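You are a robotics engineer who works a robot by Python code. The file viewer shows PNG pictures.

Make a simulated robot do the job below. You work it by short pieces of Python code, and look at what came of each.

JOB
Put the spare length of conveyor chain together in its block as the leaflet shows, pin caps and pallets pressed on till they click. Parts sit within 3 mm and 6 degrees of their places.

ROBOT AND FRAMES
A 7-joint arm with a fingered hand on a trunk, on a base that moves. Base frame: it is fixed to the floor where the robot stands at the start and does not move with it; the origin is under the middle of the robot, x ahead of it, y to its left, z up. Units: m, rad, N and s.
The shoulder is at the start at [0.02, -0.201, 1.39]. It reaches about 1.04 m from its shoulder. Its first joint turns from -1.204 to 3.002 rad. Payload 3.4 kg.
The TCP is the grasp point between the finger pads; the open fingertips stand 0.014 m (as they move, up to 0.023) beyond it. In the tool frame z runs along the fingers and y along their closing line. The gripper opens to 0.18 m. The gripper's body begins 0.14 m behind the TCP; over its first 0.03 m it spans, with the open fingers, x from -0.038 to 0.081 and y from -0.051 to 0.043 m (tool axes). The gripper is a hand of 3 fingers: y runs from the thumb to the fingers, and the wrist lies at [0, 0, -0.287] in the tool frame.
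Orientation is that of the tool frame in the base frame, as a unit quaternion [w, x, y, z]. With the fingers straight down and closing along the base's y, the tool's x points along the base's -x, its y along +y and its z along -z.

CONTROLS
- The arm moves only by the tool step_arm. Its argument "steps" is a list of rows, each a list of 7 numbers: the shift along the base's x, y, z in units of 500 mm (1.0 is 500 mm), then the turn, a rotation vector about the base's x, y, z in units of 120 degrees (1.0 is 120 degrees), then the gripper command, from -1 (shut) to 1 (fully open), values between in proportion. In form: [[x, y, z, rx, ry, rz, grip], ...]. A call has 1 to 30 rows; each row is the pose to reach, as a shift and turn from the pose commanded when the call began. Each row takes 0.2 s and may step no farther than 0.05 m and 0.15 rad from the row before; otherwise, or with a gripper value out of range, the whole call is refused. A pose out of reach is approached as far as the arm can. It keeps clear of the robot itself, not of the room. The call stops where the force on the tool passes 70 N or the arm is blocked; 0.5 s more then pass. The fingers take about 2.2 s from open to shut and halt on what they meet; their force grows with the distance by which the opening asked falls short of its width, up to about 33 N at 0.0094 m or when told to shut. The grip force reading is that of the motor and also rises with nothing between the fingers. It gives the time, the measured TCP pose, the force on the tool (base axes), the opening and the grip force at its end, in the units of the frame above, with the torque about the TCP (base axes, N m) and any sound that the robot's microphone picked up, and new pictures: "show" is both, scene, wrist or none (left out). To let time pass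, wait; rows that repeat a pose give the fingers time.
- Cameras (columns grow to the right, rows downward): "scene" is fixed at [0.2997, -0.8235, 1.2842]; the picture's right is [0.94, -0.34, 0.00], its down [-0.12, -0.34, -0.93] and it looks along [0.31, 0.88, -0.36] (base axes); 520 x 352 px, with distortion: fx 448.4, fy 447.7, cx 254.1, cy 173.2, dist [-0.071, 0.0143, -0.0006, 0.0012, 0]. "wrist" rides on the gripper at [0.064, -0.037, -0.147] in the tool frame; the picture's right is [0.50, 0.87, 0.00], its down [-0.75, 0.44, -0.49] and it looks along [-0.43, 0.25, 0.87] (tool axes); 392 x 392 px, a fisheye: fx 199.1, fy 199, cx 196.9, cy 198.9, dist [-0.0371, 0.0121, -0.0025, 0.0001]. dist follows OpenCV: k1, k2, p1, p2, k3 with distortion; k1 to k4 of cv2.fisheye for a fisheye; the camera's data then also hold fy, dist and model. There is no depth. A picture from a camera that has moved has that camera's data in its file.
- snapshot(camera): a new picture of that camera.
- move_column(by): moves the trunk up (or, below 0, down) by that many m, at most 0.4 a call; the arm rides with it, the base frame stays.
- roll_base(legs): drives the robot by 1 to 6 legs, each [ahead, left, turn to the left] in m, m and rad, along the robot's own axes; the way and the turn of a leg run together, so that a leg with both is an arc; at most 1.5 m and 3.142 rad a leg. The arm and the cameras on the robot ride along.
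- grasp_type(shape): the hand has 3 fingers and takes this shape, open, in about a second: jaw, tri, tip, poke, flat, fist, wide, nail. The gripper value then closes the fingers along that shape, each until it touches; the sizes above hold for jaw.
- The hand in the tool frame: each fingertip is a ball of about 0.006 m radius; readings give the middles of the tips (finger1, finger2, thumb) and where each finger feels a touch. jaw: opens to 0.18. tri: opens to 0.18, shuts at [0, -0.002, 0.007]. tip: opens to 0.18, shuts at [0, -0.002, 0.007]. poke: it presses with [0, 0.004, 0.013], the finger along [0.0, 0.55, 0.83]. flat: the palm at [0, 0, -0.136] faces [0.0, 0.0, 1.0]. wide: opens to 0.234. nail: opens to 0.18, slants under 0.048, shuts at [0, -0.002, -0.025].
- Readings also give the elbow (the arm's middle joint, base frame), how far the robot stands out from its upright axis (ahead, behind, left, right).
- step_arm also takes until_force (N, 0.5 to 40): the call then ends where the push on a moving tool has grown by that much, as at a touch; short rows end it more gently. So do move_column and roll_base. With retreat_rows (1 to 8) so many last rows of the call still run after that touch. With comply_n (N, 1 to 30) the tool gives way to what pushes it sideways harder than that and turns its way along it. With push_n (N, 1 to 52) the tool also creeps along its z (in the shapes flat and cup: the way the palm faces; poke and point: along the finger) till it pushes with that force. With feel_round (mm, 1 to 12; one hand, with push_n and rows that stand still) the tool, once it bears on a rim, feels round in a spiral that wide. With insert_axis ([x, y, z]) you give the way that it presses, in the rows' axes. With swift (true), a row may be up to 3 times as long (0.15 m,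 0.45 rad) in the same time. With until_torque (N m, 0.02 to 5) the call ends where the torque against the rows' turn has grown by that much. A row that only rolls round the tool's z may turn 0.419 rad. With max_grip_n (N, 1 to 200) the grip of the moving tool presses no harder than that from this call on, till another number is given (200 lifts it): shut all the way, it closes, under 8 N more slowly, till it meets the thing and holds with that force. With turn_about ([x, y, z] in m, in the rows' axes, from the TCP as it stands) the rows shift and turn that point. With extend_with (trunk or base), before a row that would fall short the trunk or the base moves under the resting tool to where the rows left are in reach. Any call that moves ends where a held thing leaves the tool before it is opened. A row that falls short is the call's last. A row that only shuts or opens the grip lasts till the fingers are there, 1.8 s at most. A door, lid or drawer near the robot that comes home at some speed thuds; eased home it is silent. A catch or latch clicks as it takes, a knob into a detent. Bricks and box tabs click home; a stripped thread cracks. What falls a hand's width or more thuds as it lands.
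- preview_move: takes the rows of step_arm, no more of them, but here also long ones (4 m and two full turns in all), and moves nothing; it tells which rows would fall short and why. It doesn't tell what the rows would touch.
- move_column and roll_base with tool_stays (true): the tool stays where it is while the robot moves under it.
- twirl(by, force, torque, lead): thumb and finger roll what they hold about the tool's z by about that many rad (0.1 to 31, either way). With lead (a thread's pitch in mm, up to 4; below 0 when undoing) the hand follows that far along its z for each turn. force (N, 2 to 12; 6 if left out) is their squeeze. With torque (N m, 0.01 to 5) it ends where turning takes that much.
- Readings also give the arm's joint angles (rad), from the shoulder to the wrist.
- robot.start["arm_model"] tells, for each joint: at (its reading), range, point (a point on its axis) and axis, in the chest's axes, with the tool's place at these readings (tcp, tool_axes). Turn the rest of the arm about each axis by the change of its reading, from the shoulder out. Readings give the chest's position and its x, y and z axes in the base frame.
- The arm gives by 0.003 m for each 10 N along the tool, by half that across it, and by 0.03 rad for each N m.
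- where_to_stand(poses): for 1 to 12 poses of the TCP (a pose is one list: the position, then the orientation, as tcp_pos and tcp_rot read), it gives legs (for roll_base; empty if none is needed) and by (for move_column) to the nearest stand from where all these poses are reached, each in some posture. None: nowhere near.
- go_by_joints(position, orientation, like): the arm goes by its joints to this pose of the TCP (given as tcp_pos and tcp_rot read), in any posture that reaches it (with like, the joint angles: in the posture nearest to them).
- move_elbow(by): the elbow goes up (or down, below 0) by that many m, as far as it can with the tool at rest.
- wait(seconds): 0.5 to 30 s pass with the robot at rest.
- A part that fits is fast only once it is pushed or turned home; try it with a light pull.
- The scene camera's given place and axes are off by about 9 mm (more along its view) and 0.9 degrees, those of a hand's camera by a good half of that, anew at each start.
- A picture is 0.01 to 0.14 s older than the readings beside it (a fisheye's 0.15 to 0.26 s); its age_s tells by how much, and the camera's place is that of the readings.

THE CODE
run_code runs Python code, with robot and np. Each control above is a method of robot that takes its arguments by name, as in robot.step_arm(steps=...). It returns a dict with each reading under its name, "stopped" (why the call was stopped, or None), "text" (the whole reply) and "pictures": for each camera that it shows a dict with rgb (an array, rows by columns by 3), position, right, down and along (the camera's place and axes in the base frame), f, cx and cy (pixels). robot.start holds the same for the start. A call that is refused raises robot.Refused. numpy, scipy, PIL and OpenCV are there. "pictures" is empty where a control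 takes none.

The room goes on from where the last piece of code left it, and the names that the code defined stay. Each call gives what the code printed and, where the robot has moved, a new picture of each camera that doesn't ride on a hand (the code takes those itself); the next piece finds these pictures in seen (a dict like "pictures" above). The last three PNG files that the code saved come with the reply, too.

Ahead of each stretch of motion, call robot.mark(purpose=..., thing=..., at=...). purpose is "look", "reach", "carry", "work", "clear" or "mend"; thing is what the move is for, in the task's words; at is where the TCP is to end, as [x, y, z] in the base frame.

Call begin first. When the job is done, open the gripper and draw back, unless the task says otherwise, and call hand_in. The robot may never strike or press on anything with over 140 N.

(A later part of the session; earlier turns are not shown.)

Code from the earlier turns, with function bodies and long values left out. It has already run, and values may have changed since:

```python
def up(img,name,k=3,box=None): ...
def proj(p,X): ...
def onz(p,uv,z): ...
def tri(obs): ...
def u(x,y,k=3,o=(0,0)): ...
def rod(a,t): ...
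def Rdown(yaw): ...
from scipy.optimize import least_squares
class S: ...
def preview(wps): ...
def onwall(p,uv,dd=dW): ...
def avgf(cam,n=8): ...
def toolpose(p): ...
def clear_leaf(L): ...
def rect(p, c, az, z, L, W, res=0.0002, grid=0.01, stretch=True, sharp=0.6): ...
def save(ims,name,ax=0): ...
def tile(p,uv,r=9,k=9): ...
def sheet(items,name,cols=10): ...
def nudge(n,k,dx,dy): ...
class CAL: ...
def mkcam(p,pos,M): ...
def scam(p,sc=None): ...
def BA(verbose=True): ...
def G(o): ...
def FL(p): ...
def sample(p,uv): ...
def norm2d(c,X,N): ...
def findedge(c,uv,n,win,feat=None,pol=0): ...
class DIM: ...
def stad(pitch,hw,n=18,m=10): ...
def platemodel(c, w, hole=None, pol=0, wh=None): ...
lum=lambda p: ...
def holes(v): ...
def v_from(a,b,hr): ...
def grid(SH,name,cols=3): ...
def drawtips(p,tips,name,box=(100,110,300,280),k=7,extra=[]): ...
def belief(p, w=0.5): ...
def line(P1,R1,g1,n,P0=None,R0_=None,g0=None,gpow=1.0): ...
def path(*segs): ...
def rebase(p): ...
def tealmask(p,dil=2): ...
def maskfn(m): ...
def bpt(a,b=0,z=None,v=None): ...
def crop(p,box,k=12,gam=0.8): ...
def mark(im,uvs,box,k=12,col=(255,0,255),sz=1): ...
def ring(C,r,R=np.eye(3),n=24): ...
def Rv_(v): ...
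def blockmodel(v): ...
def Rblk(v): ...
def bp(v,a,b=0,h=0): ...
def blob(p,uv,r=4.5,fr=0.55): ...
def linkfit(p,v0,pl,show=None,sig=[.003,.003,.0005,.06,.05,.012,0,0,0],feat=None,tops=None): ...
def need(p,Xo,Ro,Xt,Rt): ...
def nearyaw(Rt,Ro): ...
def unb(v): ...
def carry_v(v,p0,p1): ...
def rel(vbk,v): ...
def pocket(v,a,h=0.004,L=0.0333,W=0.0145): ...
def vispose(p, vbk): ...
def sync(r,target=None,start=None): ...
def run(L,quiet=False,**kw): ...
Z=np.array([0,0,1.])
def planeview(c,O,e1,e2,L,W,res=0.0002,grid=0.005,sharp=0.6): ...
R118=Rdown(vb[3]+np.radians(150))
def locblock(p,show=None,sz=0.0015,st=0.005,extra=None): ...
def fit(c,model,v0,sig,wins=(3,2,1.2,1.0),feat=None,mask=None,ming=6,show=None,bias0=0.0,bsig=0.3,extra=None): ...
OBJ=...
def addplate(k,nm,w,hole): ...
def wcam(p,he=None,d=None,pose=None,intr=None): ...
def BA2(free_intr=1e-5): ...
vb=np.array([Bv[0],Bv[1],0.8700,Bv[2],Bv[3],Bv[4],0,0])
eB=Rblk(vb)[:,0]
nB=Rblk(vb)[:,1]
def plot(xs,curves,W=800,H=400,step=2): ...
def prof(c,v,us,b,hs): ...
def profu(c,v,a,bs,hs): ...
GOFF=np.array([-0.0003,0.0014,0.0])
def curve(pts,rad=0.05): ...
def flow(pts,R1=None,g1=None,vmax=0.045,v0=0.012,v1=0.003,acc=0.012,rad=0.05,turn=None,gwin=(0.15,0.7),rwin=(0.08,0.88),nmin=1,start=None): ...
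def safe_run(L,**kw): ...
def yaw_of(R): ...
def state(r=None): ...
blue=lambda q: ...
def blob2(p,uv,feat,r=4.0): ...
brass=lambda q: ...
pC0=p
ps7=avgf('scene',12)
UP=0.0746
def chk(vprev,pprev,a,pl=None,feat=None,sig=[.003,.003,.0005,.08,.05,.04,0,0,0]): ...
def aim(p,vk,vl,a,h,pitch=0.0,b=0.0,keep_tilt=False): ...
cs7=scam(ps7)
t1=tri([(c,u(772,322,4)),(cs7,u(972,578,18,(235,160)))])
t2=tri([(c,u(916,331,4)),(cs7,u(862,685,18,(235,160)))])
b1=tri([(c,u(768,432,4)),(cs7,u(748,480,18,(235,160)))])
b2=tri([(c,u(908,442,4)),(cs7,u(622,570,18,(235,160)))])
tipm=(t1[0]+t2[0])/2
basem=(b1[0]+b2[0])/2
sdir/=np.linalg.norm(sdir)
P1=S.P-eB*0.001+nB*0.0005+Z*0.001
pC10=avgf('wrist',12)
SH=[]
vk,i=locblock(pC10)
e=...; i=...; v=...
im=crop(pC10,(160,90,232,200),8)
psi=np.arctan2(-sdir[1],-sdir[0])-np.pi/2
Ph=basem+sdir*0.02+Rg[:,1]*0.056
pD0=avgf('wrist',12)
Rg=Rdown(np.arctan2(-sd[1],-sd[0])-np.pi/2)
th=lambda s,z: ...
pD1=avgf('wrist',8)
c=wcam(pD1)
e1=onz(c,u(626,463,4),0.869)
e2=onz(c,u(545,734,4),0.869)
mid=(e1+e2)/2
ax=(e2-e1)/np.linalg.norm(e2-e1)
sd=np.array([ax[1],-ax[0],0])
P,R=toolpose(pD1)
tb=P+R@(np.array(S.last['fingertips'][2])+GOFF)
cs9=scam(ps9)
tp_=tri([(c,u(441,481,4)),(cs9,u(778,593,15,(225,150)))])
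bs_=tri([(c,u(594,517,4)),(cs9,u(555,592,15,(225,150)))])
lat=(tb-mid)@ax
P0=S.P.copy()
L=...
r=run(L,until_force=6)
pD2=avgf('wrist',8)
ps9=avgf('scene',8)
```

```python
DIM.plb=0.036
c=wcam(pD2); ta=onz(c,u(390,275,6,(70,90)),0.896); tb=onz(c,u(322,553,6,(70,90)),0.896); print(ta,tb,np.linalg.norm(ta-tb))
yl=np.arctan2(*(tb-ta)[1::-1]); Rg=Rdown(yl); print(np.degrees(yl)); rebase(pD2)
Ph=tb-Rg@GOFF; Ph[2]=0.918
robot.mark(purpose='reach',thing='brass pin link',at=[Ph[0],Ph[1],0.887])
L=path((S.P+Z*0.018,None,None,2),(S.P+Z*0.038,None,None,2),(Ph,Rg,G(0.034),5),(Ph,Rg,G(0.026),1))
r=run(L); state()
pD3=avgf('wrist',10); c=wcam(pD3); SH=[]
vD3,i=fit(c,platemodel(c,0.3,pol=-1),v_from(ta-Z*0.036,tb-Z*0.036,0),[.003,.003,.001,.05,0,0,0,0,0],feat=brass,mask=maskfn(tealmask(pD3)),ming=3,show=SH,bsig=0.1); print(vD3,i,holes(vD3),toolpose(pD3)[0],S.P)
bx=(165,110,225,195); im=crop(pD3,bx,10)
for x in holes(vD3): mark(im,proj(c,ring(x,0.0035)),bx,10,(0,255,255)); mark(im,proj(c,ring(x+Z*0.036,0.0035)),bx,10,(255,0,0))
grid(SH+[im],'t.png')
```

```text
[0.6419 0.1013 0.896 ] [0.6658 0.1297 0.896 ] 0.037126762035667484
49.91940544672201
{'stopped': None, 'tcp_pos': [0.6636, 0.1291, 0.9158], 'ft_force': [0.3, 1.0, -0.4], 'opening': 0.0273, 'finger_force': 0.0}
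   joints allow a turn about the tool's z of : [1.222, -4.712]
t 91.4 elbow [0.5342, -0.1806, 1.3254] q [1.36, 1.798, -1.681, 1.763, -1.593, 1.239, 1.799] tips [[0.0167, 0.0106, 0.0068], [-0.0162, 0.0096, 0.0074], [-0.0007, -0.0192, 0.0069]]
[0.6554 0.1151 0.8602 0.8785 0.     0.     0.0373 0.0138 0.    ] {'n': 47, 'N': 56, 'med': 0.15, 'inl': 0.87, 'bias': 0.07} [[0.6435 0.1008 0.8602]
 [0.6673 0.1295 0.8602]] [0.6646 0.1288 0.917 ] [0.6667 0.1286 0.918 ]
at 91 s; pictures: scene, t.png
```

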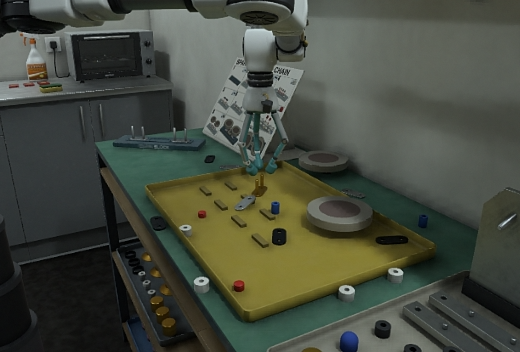

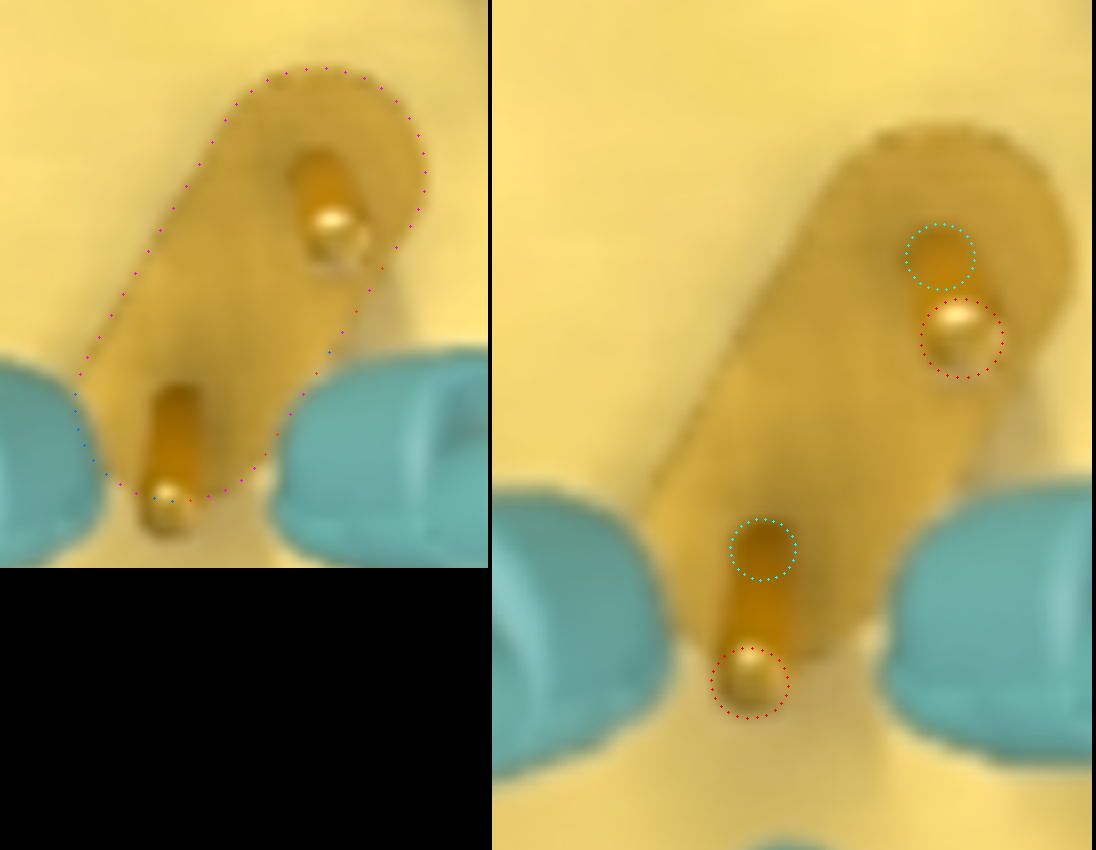

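```python
P,R=toolpose(pD3); Rg=Rdown(vD3[3]); Pg=holes(vD3)[1]-Rg@GOFF+0.3*(S.P-P); Pg[2]=0.8865
r=run(path(([Pg[0],Pg[1],0.908],Rg,G(0.024),2),([Pg[0],Pg[1],0.889],Rg,G(0.02),2),(Pg,Rg,None,2)))
def brassfit(p,v0,SH,sig=[.003,.003,.001,.05,0,0,0,0,0],wins=(3,2,1.2,1)):
    c=wcam(p); v,i=fit(c,platemodel(c,0.3,pol=-1),v0,sig,feat=brass,mask=maskfn(tealmask(p)),ming=3,bsig=0.1,wins=wins)
    bx=(160,110,240,215); im=crop(p,bx,8); mark(im,proj(c,platemodel(c,0.3)(v)[0]),bx,8)
    for x in holes(v): mark(im,proj(c,ring(x,0.0035)),bx,8,(0,255,255)); mark(im,proj(c,ring(x+Rv_(v)[:,2]*0.036,0.0035)),bx,8,(255,0,0))
    SH.append(im); return v,i
pD4=avgf('wrist',10); SH=[]; vD4,i=brassfit(pD4,vD3,SH); P,R=toolpose(pD4); off=R.T@(holes(vD4)[1]-P)-GOFF; print('pin in tool',off,i); state(); grid(SH,'t.png')
```

```text
{'stopped': None, 'tcp_pos': [0.6667, 0.1298, 0.8852], 'ft_force': [0.6, -0.2, -0.4], 'opening': 0.0195, 'finger_force': 0.1}
   joints allow a turn about the tool's z of : [1.222, -4.712]
pin in tool [ 0.0021 -0.0014  0.027 ] {'n': 37, 'N': 56, 'med': 0.13, 'inl': 0.89, 'bias': 0.02}
t 93.0 elbow [0.5395, -0.1711, 1.3217] q [1.321, 1.765, -1.728, 1.721, -1.592, 1.155, 1.784] tips [[0.0145, 0.0076, 0.0073], [-0.0137, 0.0085, 0.0063], [-0.0004, -0.0161, 0.007]]
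at 93 s; pictures: scene, t.png
```

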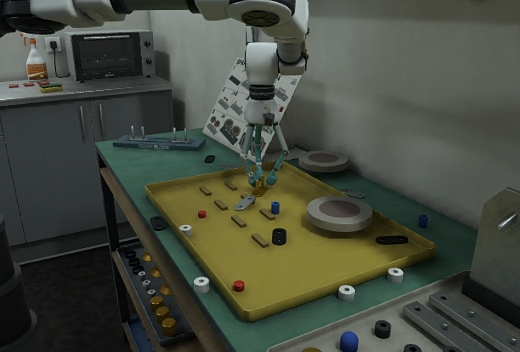

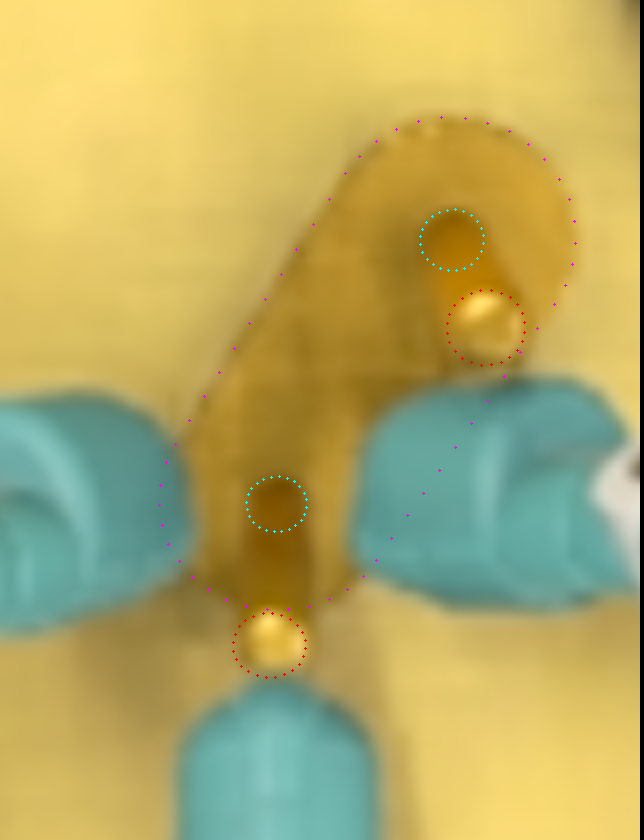

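```python
Pn=S.P+R@np.r_[off[:2],0]*0.75+Z*0.001
r=run([(Pn,S.R,G(0.016)),(Pn,S.R,G(0.016)),(Pn,S.R,G(0.012)),(Pn,S.R,G(0.008)),(Pn,S.R,-1),(Pn,S.R,-1)],max_grip_n=14); state()
pD5=avgf('wrist',10); SH=[]; vD5,i=brassfit(pD5,vD4,SH,sig=[.003,.003,.0005,.08,0,0,0,0,0]); P,R=toolpose(pD5); print('pin in tool',R.T@(holes(vD5)[1]-P)-GOFF,i); grid(SH,'t.png')
```

```text
{'stopped': None, 'tcp_pos': [0.6687, 0.1278, 0.8848], 'ft_force': [-0.3, 0.3, 0.6], 'opening': 0.0107, 'finger_force': 14.0}
   mean force : [-0.02, 0.23, 0.06]
   touch : [[0.0037, 0.0019, 0.0061], [-0.0029, 0.0018, 0.0047], [0.0, -0.0049, 0.0061]]
   joints allow a turn about the tool's z of : [1.222, -4.712]
t 94.6 elbow [0.5395, -0.1711, 1.3217] q [1.319, 1.766, -1.728, 1.719, -1.59, 1.154, 1.78] tips [[0.0063, 0.004, 0.0059], [-0.0055, 0.0025, 0.0049], [-0.0004, -0.0081, 0.0061]]
pin in tool [ 0.0004 -0.0012  0.0274] {'n': 31, 'N': 56, 'med': 0.08, 'inl': 0.84, 'bias': 0.08}
at 95 s; pictures: scene, t.png
```

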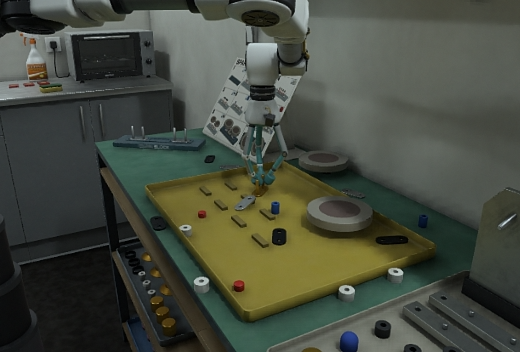

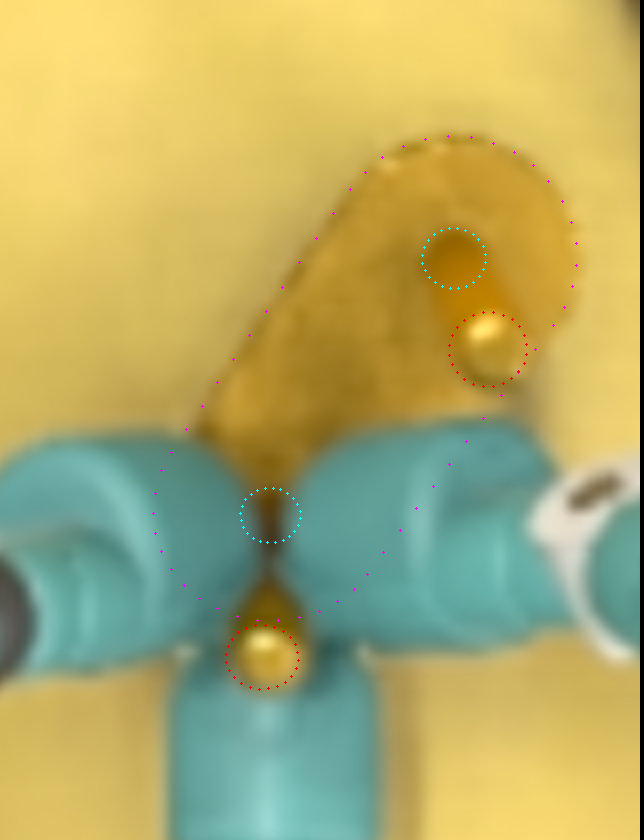

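```python
R148=Rdown(vb[3]+np.pi)
Ph=bp(vb,-0.01865+0.0005,0,0)+Z*(0.032+0.012)
robot.mark(purpose='carry',thing='brass pin link',at=(Ph-Z*0.012).round(4).tolist())
L=flow([[S.P[0],S.P[1],0.925],[0.56,0.40,0.935],[Ph[0],Ph[1],0.962],Ph],R148,vmax=0.04,v0=0.005,acc=0.008,v1=0.0015,rad=0.025,rwin=(0.15,0.75))
L+=[L[-1]]*2
r=safe_run(L); state()
def brassfit2(p,v0,SH,vk=None,a=0):
    c=wcam(p); v=np.array(v0,float); m=maskfn(tealmask(p,1)); yel=lambda q:(q[...,0]-q[...,2])
    v,i=fit(c,platemodel(c,0.3,pol=-1),v,[.003,.003,.0005,.08,0,0,0,0,0],feat=lambda q:q[...,0]*1.0-0.6*q[...,2],mask=m,ming=4,bsig=0.1,wins=(4,2.5,1.5,1))
    bx=(150,105,250,225); im=crop(p,bx,9); mark(im,proj(c,platemodel(c,0.3)(v)[0]),bx,9)
    for x in holes(v): mark(im,proj(c,ring(x,0.0035)),bx,9,(0,255,255)); mark(im,proj(c,ring(x+Rv_(v)[:,2]*0.036,0.0035)),bx,9,(255,0,0))
    if vk is not None: mark(im,proj(c,pocket(vk,a,0.003)),bx,9,(0,255,0))
    SH.append(im); return v,i
def chkb(vprev,pprev):
    p=avgf('wrist',12); SH=[]; vk,i=locblock(p); print('blk',((vk-vb)*1000).round(1),i)
    vl,i=brassfit2(p,carry_v(vprev,pprev,p),SH,vk); print(i,'rel',rel(vk,vl)); print('cmd',S.P,'cam',toolpose(p)[0],'vis',vispose(p,vk)[0]); save(SH,'t.png'); return p,vk,vl
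pD6,vkD6,vD6=chkb(vD5,pD5)
```

```text
{'stopped': None, 'tcp_pos': [0.4715, 0.628, 0.9127], 'ft_force': [0.1, -0.1, -0.6], 'opening': 0.0106, 'finger_force': 14.3}
   mean force : [-0.31, 0.01, -0.98]
   touch : [[0.004, 0.0015, 0.0051], [-0.003, 0.0005, 0.0056], [-0.0003, -0.0047, 0.0058]]
   joints allow a turn about the tool's z of : [2.443, -3.491]
t 99.5 elbow [0.5016, 0.2744, 1.2636] q [1.438, 0.513, -1.623, 0.951, -1.611, 1.393, 0.565] tips [[0.0076, 0.0045, 0.0059], [-0.0055, 0.0025, 0.0049], [-0.0004, -0.0081, 0.0061]]
blk [ 0.3  1.1  0.6 -1.2  0.   0.   2.9 -5.7] {'n': 141, 'N': 168, 'med': 0.12, 'inl': 0.96, 'bias': -0.0}
{'n': 30, 'N': 56, 'med': 0.17, 'inl': 0.9, 'bias': -0.01} rel (array([-1.1716, -1.9728, 16.7005]), array([-0.1453, -0.3483, -2.1483]))
cmd [0.4735 0.6274 0.914 ] cam [0.4727 0.6281 0.9147] vis [0.4727 0.627  0.9142]
at 100 s; pictures: scene, t.png
```

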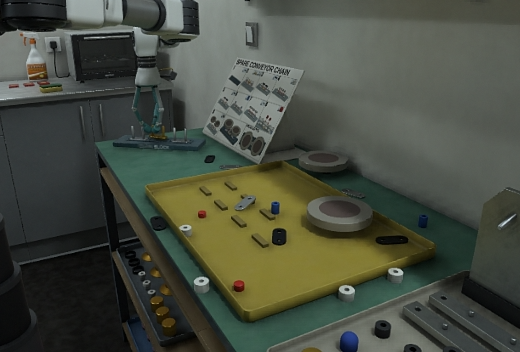

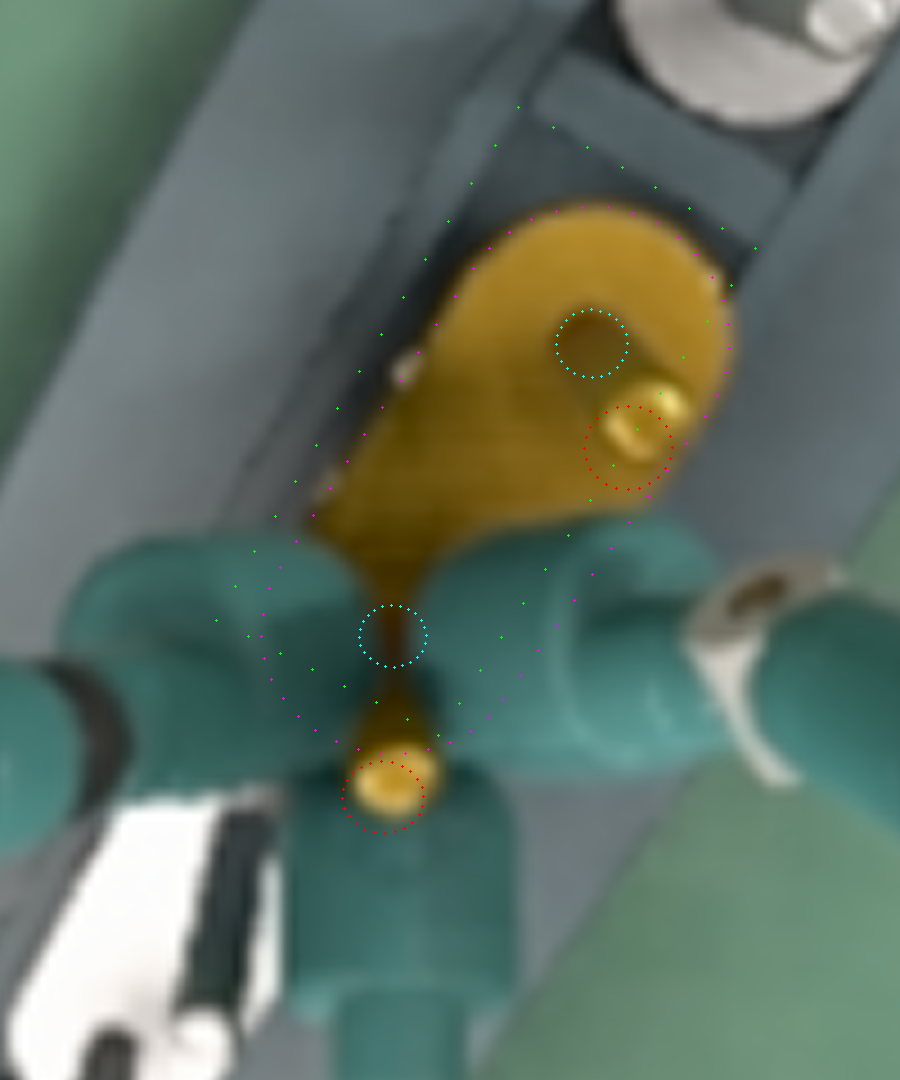

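```python
def tiltfit(p,v,tops,pl):
    c=wcam(p); v=v.copy()
    def f(x):
        vv=v.copy(); vv[4:6]=x; return (proj(c,holes(vv)+Rv_(vv)[:,2]*pl)-tops).ravel()
    r=least_squares(f,v[4:6]); v[4:6]=r.x; return v,r.fun.round(1)
tops=np.array([u(645,422,9,(150,105)),u(394,782,9,(150,105))]); SH=[]
v=vD6.copy()
for it in range(2):
    v,e=tiltfit(pD6,v,tops,0.036); v,i=brassfit2(pD6,v,SH,vkD6)
print(e,i,rel(vkD6,v)); vD6=v
def aimb(p,vk,v,a,h,b=0.0):
    Ro=Rv_(v); Rt=rod([0,0,1.],-np.radians(rel(vk,v)[1][2]))@Ro; return need(p,v[:3],Ro,bp(vk,a,b,h),Rt)
Pt,Rt=aimb(pD6,vkD6,vD6,-0.0004,0.0108); print(Pt-S.P)
r=run(path((Pt+Z*0.002,Rt,None,2),(Pt,Rt,None,2),(Pt,Rt,None,1)))
pD7,vkD7,vD7=chkb(vD6,pD6)
```

```text
[ 0.   0.  -0.  -0.1] {'n': 30, 'N': 56, 'med': 0.17, 'inl': 0.87, 'bias': 0.01} (array([-1.1874, -1.9849, 16.7345]), array([-0.1359, -4.0775, -3.0642]))
[ 0.0012  0.0005 -0.0059]
{'stopped': None, 'tcp_pos': [0.4735, 0.6292, 0.9062], 'ft_force': [0.7, 1.2, -1.0], 'opening': 0.0107, 'finger_force': 13.9}
   touch : [[0.004, 0.0007, 0.0054], [-0.0031, 0.001, 0.0061], [0.001, -0.0046, 0.0051]]
   joints allow a turn about the tool's z of : [2.443, -3.491]
blk [-0.1 -0.1 -0.7 -1.   0.   0.   2.1 -3.2] {'n': 141, 'N': 168, 'med': 0.12, 'inl': 0.94, 'bias': -0.0}
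{'n': 29, 'N': 56, 'med': 0.13, 'inl': 0.93, 'bias': 0.09} rel (array([-0.8881, -0.0355, 10.9083]), array([ 0.1408, -4.1025, -0.3292]))
cmd [0.4747 0.6279 0.9081] cam [0.4731 0.6276 0.9074] vis [0.4734 0.6276 0.9082]
at 101 s; pictures: scene, t.png
```

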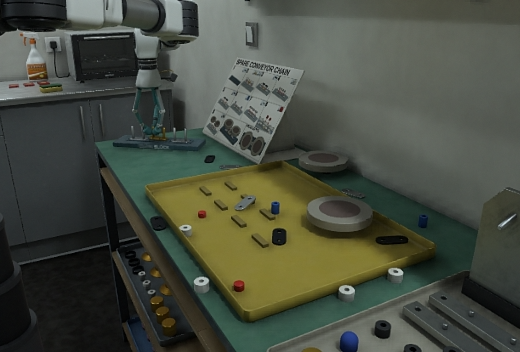

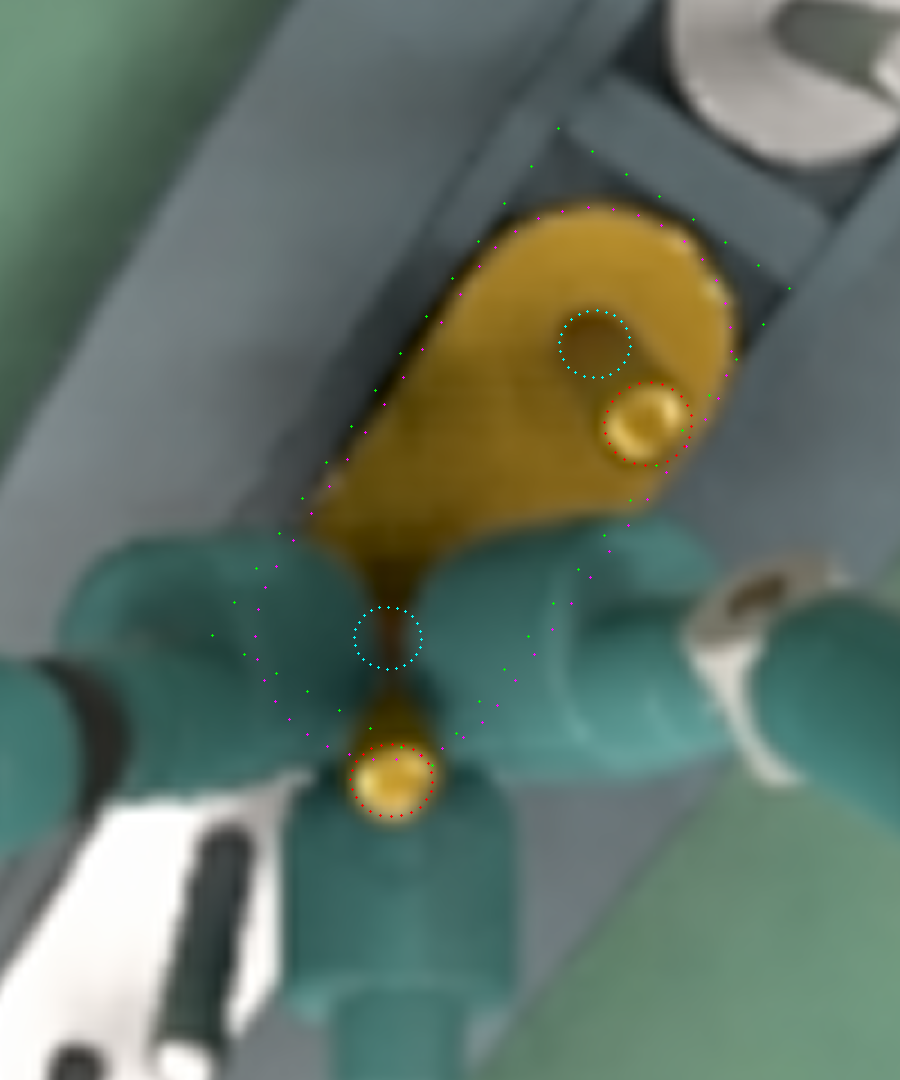

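```python
P0=S.P.copy(); Rn=rod([0,0,1.],np.radians(0.3))@S.R
r=run(path((P0-Z*0.0028,Rn,None,2),(P0-Z*0.004+eB*0.0016,Rn,None,2),(P0-Z*0.008+eB*0.0018,Rn,None,4)))
v=vD7.copy(); v[5]=0
pD8,vkD8,vD8=chkb(v,pD7)
ps8=avgf('scene',10); save([crop(ps8,(110,115,200,156),16)],'l.png')
```

```text
{'stopped': None, 'tcp_pos': [0.474, 0.6279, 0.8997], 'ft_force': [-2.5, 1.9, 1.0], 'opening': 0.0107, 'finger_force': 13.9}
   touch : [[0.0034, 0.0008, 0.0053], [-0.0028, 0.0011, 0.0056], [0.0005, -0.0052, 0.0062]]
   joints allow a turn about the tool's z of : [2.443, -3.316]
blk [ 0.2  0.2 -0.3 -2.3  0.   0.   2.7 -3.8] {'n': 142, 'N': 168, 'med': 0.11, 'inl': 0.94, 'bias': -0.0}
{'n': 30, 'N': 56, 'med': 0.18, 'inl': 0.93, 'bias': 0.05} rel (array([ 0.5598, -0.4326,  3.0608]), array([ 0.1052, -0.1693, -0.7211]))
cmd [0.4762 0.627  0.9001] cam [0.4737 0.6272 0.8998] vis [0.4736 0.627  0.9002]
at 103 s; pictures: scene, t.png, l.png
```

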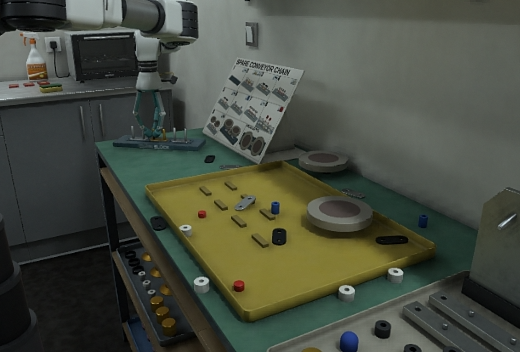

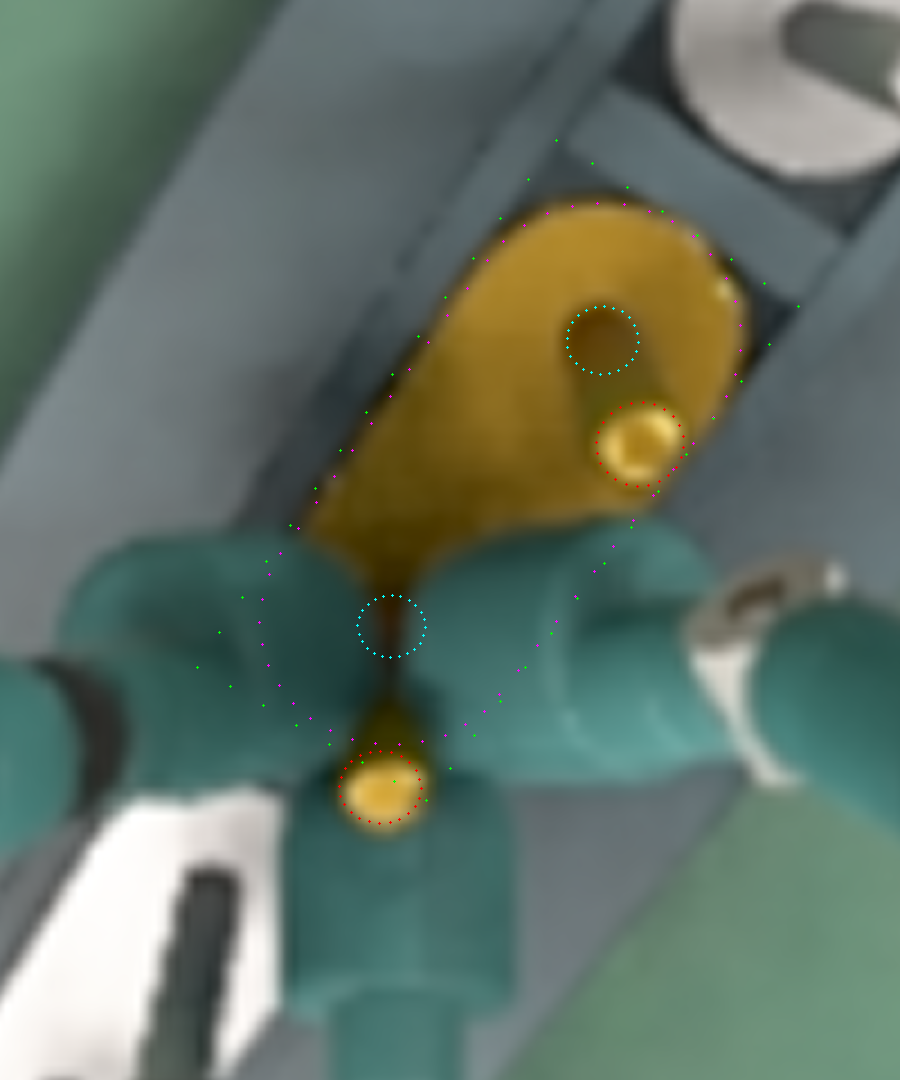

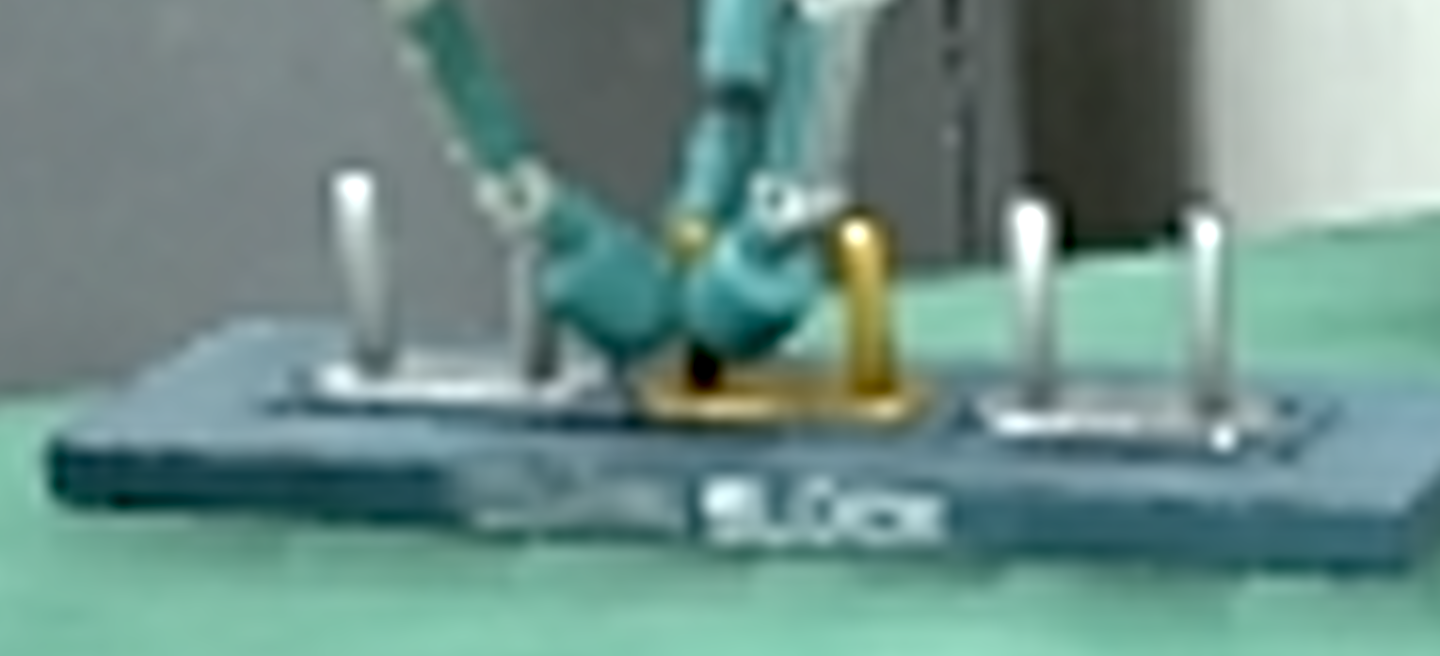

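```python
robot.mark(purpose='clear',thing='brass pin link',at=[S.P[0],S.P[1],0.95])
P1=S.P-eB*0.0015+Z*0.0005
r=run(path((P1,None,G(0.022),3),(P1+Z*0.02,None,G(0.022),2),(P1+Z*0.036,None,G(0.034),2),(P1+Z*0.05+eB*0.012,R148,G(0.056),2)),quiet=True); state()
pE0=avgf('wrist',20); SH=[]; vk,i=locblock(pE0); print((vk-vb)*1000,i); c=wcam(pE0)
LK={}
for nm,a in(('B',-0.0737),('M',0.0006),('A',0.0753)):
    v0=np.r_[bp(vk,a,0,0.005),vk[3],vk[6],vk[7],DIM.pitch,DIM.hw,0]
    v,i=fit(c,platemodel(c,0.2),v0,[.002,.002,.0005,.03,0,0,0,0,0],mask=maskfn(tealmask(pE0)),bsig=0.1,wins=(2,1.2,1)); print(nm,i,rel(vk,v)); LK[nm]=v
bx=(125,70,285,250); im=crop(pE0,bx,8)
for nm in LK:
    mark(im,proj(c,platemodel(c,0.2)(LK[nm])[0]),bx,8)
    for x in holes(LK[nm]): mark(im,proj(c,ring(x,0.0035)),bx,8,(0,255,255)); mark(im,proj(c,ring(x+Rblk(vk)[:,2]*(0.036 if nm=='M' else 0.042),0.0035)),bx,8,(255,0,0))
save([im],'t.png')
```

```text
t 105.7 elbow [0.5105, 0.2668, 1.2808] q [1.484, 0.546, -1.609, 0.983, -1.6, 1.447, 0.553] tips [[0.0283, 0.0176, 0.0068], [-0.0284, 0.0171, 0.0072], [-0.0002, -0.0341, 0.0076]]
[ 1.6661 -0.6632  0.7063 -5.3492  0.      0.      0.3491 -8.7634] {'n': 137, 'N': 168, 'med': 0.11, 'inl': 0.98, 'bias': -0.0}
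B {'n': 54, 'N': 56, 'med': 0.14, 'inl': 1.0, 'bias': 0.06} (array([-74.307 ,  -0.2943,   4.9741]), array([-0.0025, -0.0001, -0.2893]))
M {'n': 56, 'N': 56, 'med': 0.1, 'inl': 0.96, 'bias': -0.06} (array([0.3882, 0.0346, 4.9896]), array([-0.0056, -0.0002, -0.6383]))
A {'n': 54, 'N': 56, 'med': 0.12, 'inl': 1.0, 'bias': -0.02} (array([74.9748,  0.2366,  5.1035]), array([-0.0016, -0.0001, -0.1854]))
at 106 s; pictures: scene, t.png
```

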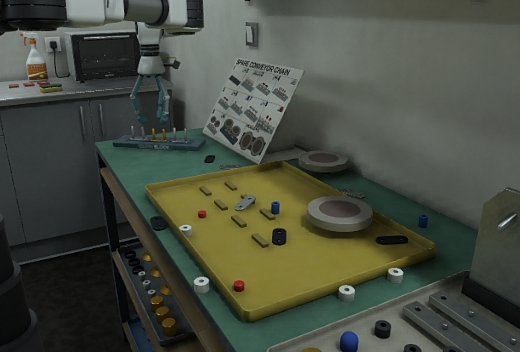

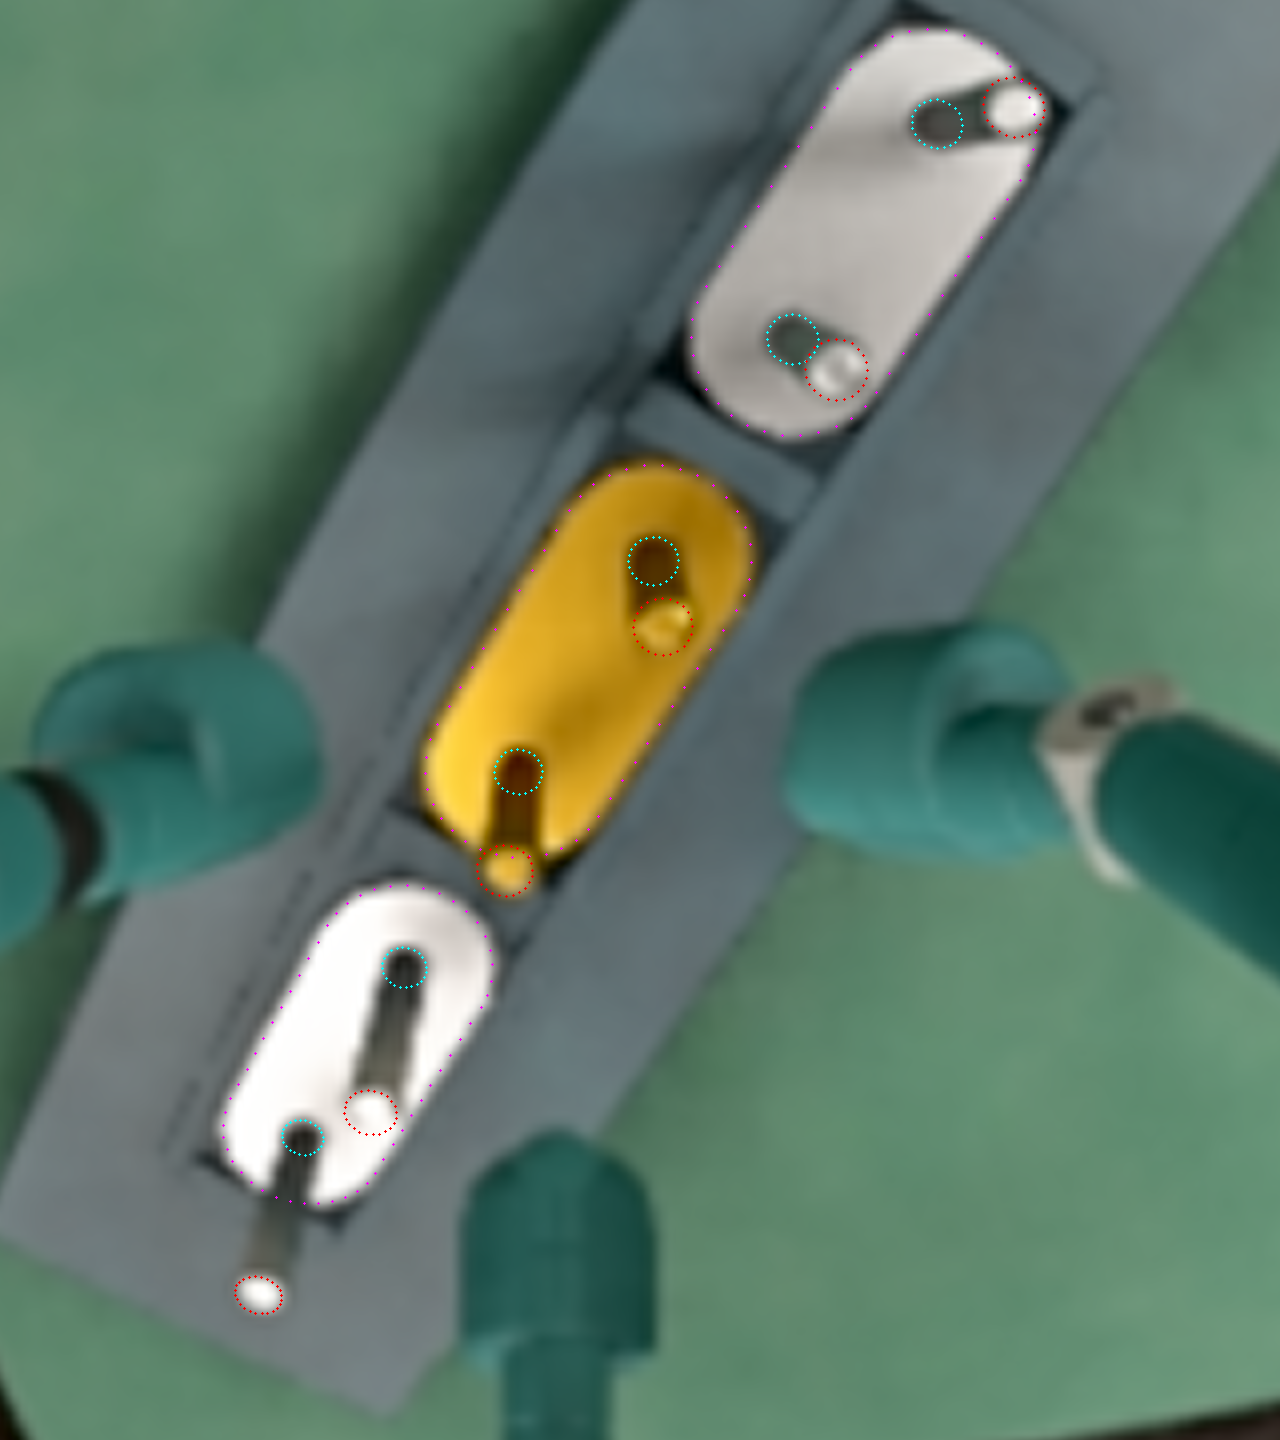

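```python
def inblk(vk,X): return Rblk(vk).T@(np.array(X)-vk[:3])
PIN=np.array([inblk(vk,x) for nm in 'BMA' for x in holes(LK[nm])]); PIN[:,2]=[0.047,0.047,0.041,0.041,0.047,0.047]; print(PIN*1000)
YOFF=0.0068
def plate_grasp_pose(v,psi_hint,z):
    psi=v[3]+np.pi*np.round((psi_hint-v[3])/np.pi); R=Rdown(psi); P=v[:3]+R[:,1]*YOFF-R@GOFF; P[2]=z; return P,R
vk3p=OBJ['k3'].copy(); vk3p[:3]=0.6072,0.4140,0.857; vk3p[6:9]=DIM.pitch,DIM.hw,DIM.hk
Ph,Rg=plate_grasp_pose(vk3p,1.1,0.888)
robot.mark(purpose='reach',thing='first black inner plate',at=[Ph[0],Ph[1],0.867])
L=flow([[Ph[0]-0.02,Ph[1]+0.04,0.95],Ph],Rg,G(0.056),v1=0.002); L+=[L[-1]]
r=safe_run(L); state()
def platefit(p,v0,dark,SH=None,sig=[.004,.004,.0007,.08,0,0,0,0,0],wins=(5,3,2,1.2,1),feat=None,pol=0,w=None):
    c=wcam(p); return fit(c,platemodel(c,(0.9 if dark else 0.1) if w is None else w,True,pol),v0,sig,mask=maskfn(tealmask(p,1)),show=SH,bsig=0.1,wins=wins,feat=feat)
def tooloff(p,X): P,R=toolpose(p); return R.T@(np.array(X)-P)-GOFF
pF0=avgf('wrist',10); SH=[]; vF0,i=platefit(pF0,vk3p,True,SH); print(vF0,i,tooloff(pF0,vF0[:3]),toolpose(pF0)[0],S.P); SH.append(crop(pF0,(120,110,280,250),5)); grid(SH,'t.png')
```

```text
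[[-92.9567  -0.2001  47.    ]
 [-55.6572  -0.3884  47.    ]
 [-18.2607   0.2424  41.    ]
 [ 19.037   -0.1731  41.    ]
 [ 56.3249   0.2969  47.    ]
 [ 93.6247   0.1762  47.    ]]
{'stopped': None, 'tcp_pos': [0.5996, 0.4161, 0.8853], 'ft_force': [0.1, -1.1, 0.0], 'opening': 0.0558, 'finger_force': 0.1}
   joints allow a turn about the tool's z of : [1.047, -4.887]
t 109.0 elbow [0.5916, 0.0761, 1.2715] q [1.367, 1.089, -1.635, 1.403, -1.634, 1.309, 1.885] tips [[0.0283, 0.0176, 0.0068], [-0.0284, 0.0171, 0.0072], [-0.0002, -0.0341, 0.0076]]
[ 0.6085  0.4129  0.8564 -1.9966  0.      0.      0.0373  0.0138  0.0043] {'n': 83, 'N': 84, 'med': 0.15, 'inl': 0.94, 'bias': -0.01} [-0.0007 -0.0087  0.0309] [0.6014 0.415  0.8872] [0.6022 0.416  0.888 ]
at 109 s; pictures: scene, t.png
```

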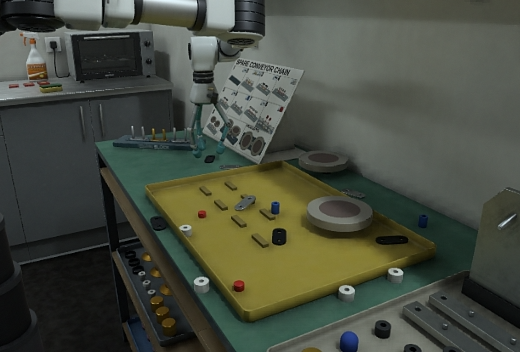

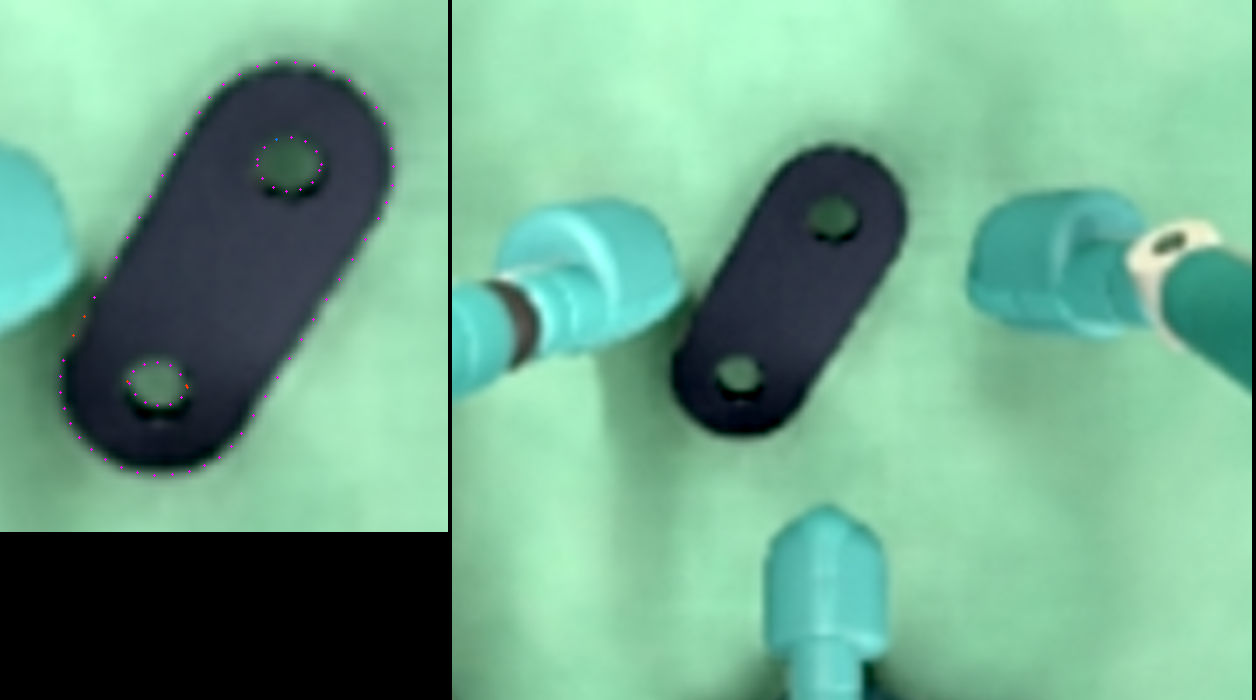

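```python
def touch_down(p,v,gap,fine=0.009,uf=2.5,psi_hint=None):
    # gap: expected way down to the touch
    P,R=toolpose(p); Pg,Rg=plate_grasp_pose(v,yaw_of(R) if psi_hint is None else psi_hint,0); d=Pg-P; d[2]=0; d-=0.3*np.r_[(S.P-P)[:2],0]*0
    P1=S.P+d-Z*(gap-0.005)
    return run(path((P1,Rg,None,max(2,int(np.ceil((gap-0.005)/0.005)))),(P1-Z*fine,Rg,None,int(round(fine/0.0015)))),until_force=uf)
r=touch_down(pF0,vF0,0.0305+0.004-0.0135)
pF1=avgf('wrist',8); SH=[]; vF1,i=platefit(pF1,vF0,True,SH); off=tooloff(pF1,vF1[:3]); print(vF1,i,off); state()
if i['inl']>0.7 and abs(off[0])<0.003 and abs(off[1]+YOFF)<0.004:
    r=run([(S.P,S.R,G(0.05)),(S.P,S.R,G(0.044)),(S.P,S.R,-1),(S.P,S.R,-1)],push_n=2.5,max_grip_n=10); state()
    pF2=avgf('wrist',8); vF2,i=platefit(pF2,vF1,True,SH); print(vF2,i,tooloff(pF2,vF2[:3])); SH.append(crop(pF2,(120,110,280,250),5))
grid(SH,'t.png')
```

```text
{'stopped': "stopped in row 10: the force on the tool changed by as much as was asked; the commanded pose now lies on the row's line, as far along as the tool got", 'tcp_pos': [0.6028, 0.4173, 0.8643], 'ft_force': [0.1, -0.2, 1.9], 'opening': 0.0558, 'finger_force': 0.1}
   touch : [None, [-0.0302, 0.0178, 0.0151], None]
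   joints allow a turn about the tool's z of : [1.047, -4.712]
   stopped in row 10 : the force on the tool changed by as much as was asked; the commanded pose now lies on the row's line, as far along as the tool got
[ 0.6078  0.4133  0.8564 -2.0022  0.      0.      0.0373  0.0138  0.0043] {'n': 84, 'N': 84, 'med': 0.12, 'inl': 0.96, 'bias': 0.05} [ 0.0001 -0.0073  0.0093]
t 111.7 elbow [0.5884, 0.0795, 1.2639] q [1.332, 1.073, -1.637, 1.374, -1.639, 1.271, 1.874] tips [[0.0283, 0.0176, 0.0068], [-0.0284, 0.0171, 0.0072], [-0.0002, -0.0341, 0.0076]]
{'stopped': None, 'tcp_pos': [0.6005, 0.4158, 0.8656], 'ft_force': [-1.1, 0.0, 3.0], 'opening': 0.0339, 'finger_force': 0.0}
   mean force : [-0.58, -0.2, 2.48]
   touch : [[0.0094, 0.0041, 0.0129], None, [0.0006, -0.0245, 0.0104]]
   joints allow a turn about the tool's z of : [1.047, -4.712]
t 113.7 elbow [0.5884, 0.0795, 1.2639] q [1.332, 1.072, -1.637, 1.374, -1.639, 1.274, 1.874] tips [[0.0094, 0.0054, 0.0076], [-0.0218, 0.0134, 0.0069], [-0.0002, -0.029, 0.0071]]
[ 0.6113  0.4132  0.8562 -1.9595  0.      0.      0.0373  0.0138  0.0043] {'n': 71, 'N': 84, 'med': 0.14, 'inl': 0.99, 'bias': 0.0} [-0.0024 -0.0108  0.0099]
at 114 s; pictures: scene, t.png
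```

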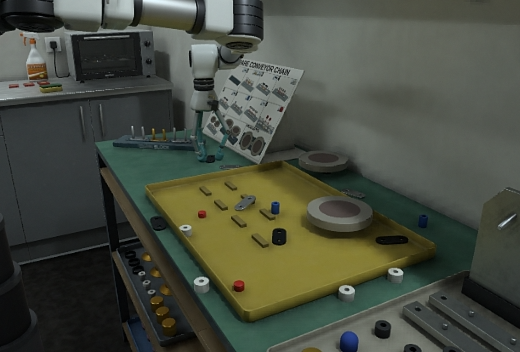

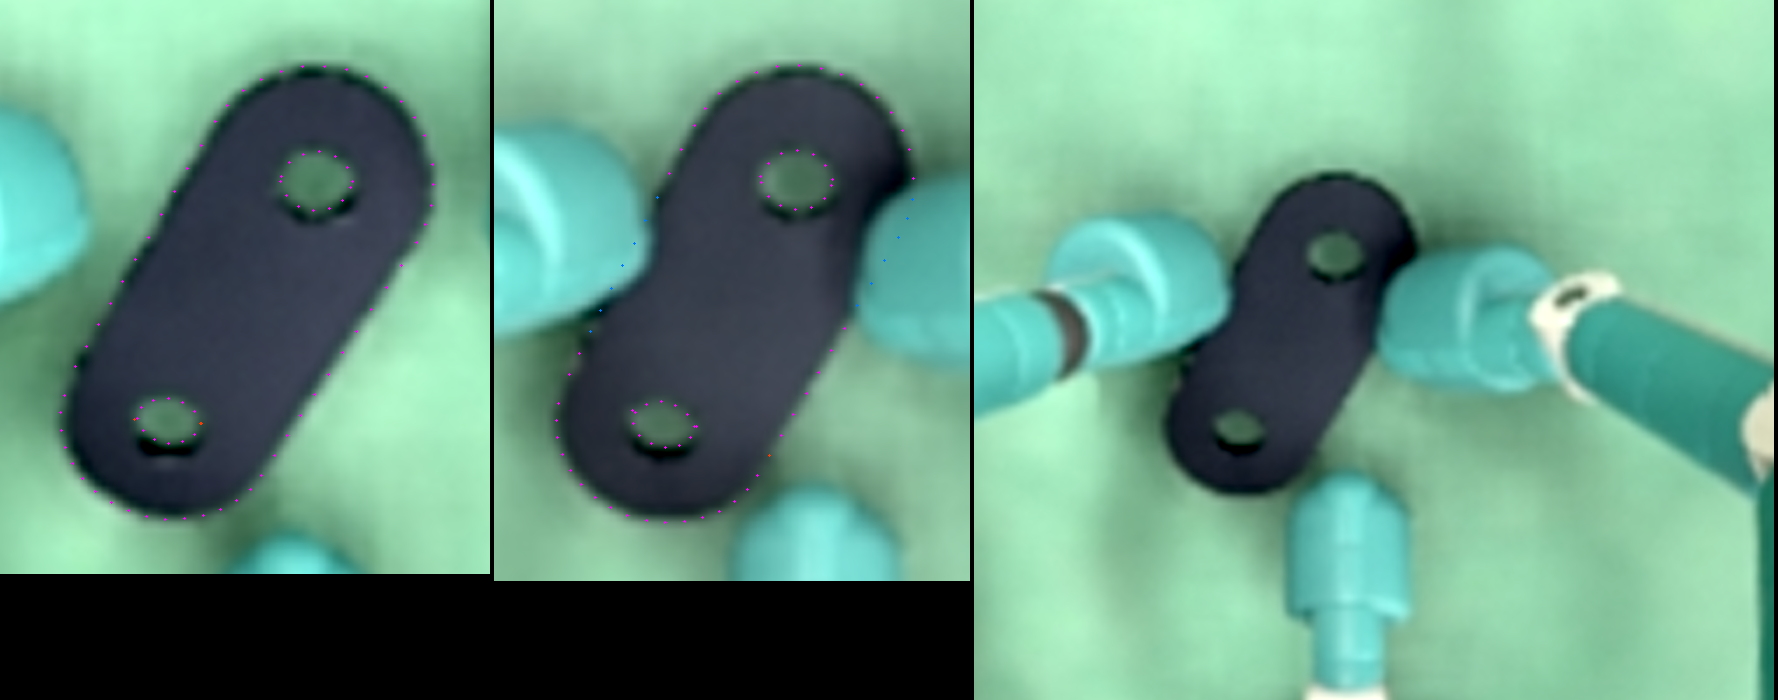

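```python
robot.mark(purpose='mend',thing='first black inner plate, not gripped',at=[S.P[0],S.P[1],0.885])
S.g=G(0.04)
r=run(path((S.P+Z*0.004,None,G(0.05),1),(S.P+Z*0.018,None,G(0.07),2)),quiet=True)
r=robot.grasp_type(shape='nail'); S.last=r; S.g=1.0
Pg,Rg=plate_grasp_pose(vF2,1.1,0.876)
L=path((np.r_[Pg[:2],0.883],Rg,G(0.075),7),(Pg,Rg,G(0.048),4),(Pg,Rg,G(0.048),2))
r=run(L); state()
pF3=avgf('wrist',8); SH=[]; vF3,i=platefit(pF3,vF2,True,SH); print(vF3,i,tooloff(pF3,vF3[:3])); drawtips(pF3,np.array(r['fingertips'])+GOFF,'w.png')
ps8=avgf('scene',10); save([crop(ps8,(175,110,245,175),16)],'l.png')
```

```text
{'stopped': None, 'tcp_pos': [0.6033, 0.4161, 0.8754], 'ft_force': [0.0, 0.4, 0.4], 'opening': 0.0473, 'finger_force': 0.1}
   mean force : [-0.21, -0.09, -0.18]
   joints allow a turn about the tool's z of : [1.047, -4.712]
t 119.0 elbow [0.5913, 0.0716, 1.267] q [1.344, 1.082, -1.625, 1.382, -1.637, 1.293, 1.838] tips [[0.0261, 0.0148, -0.0249], [-0.026, 0.015, -0.0253], [-0.0001, -0.0296, -0.0242]]
[ 0.6075  0.414   0.856  -1.8775  0.      0.      0.0373  0.0138  0.0043] {'n': 80, 'N': 84, 'med': 0.13, 'inl': 0.94, 'bias': -0.02} [-0.0003 -0.0055  0.0204]
at 119 s; pictures: scene, w.png, l.png
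```

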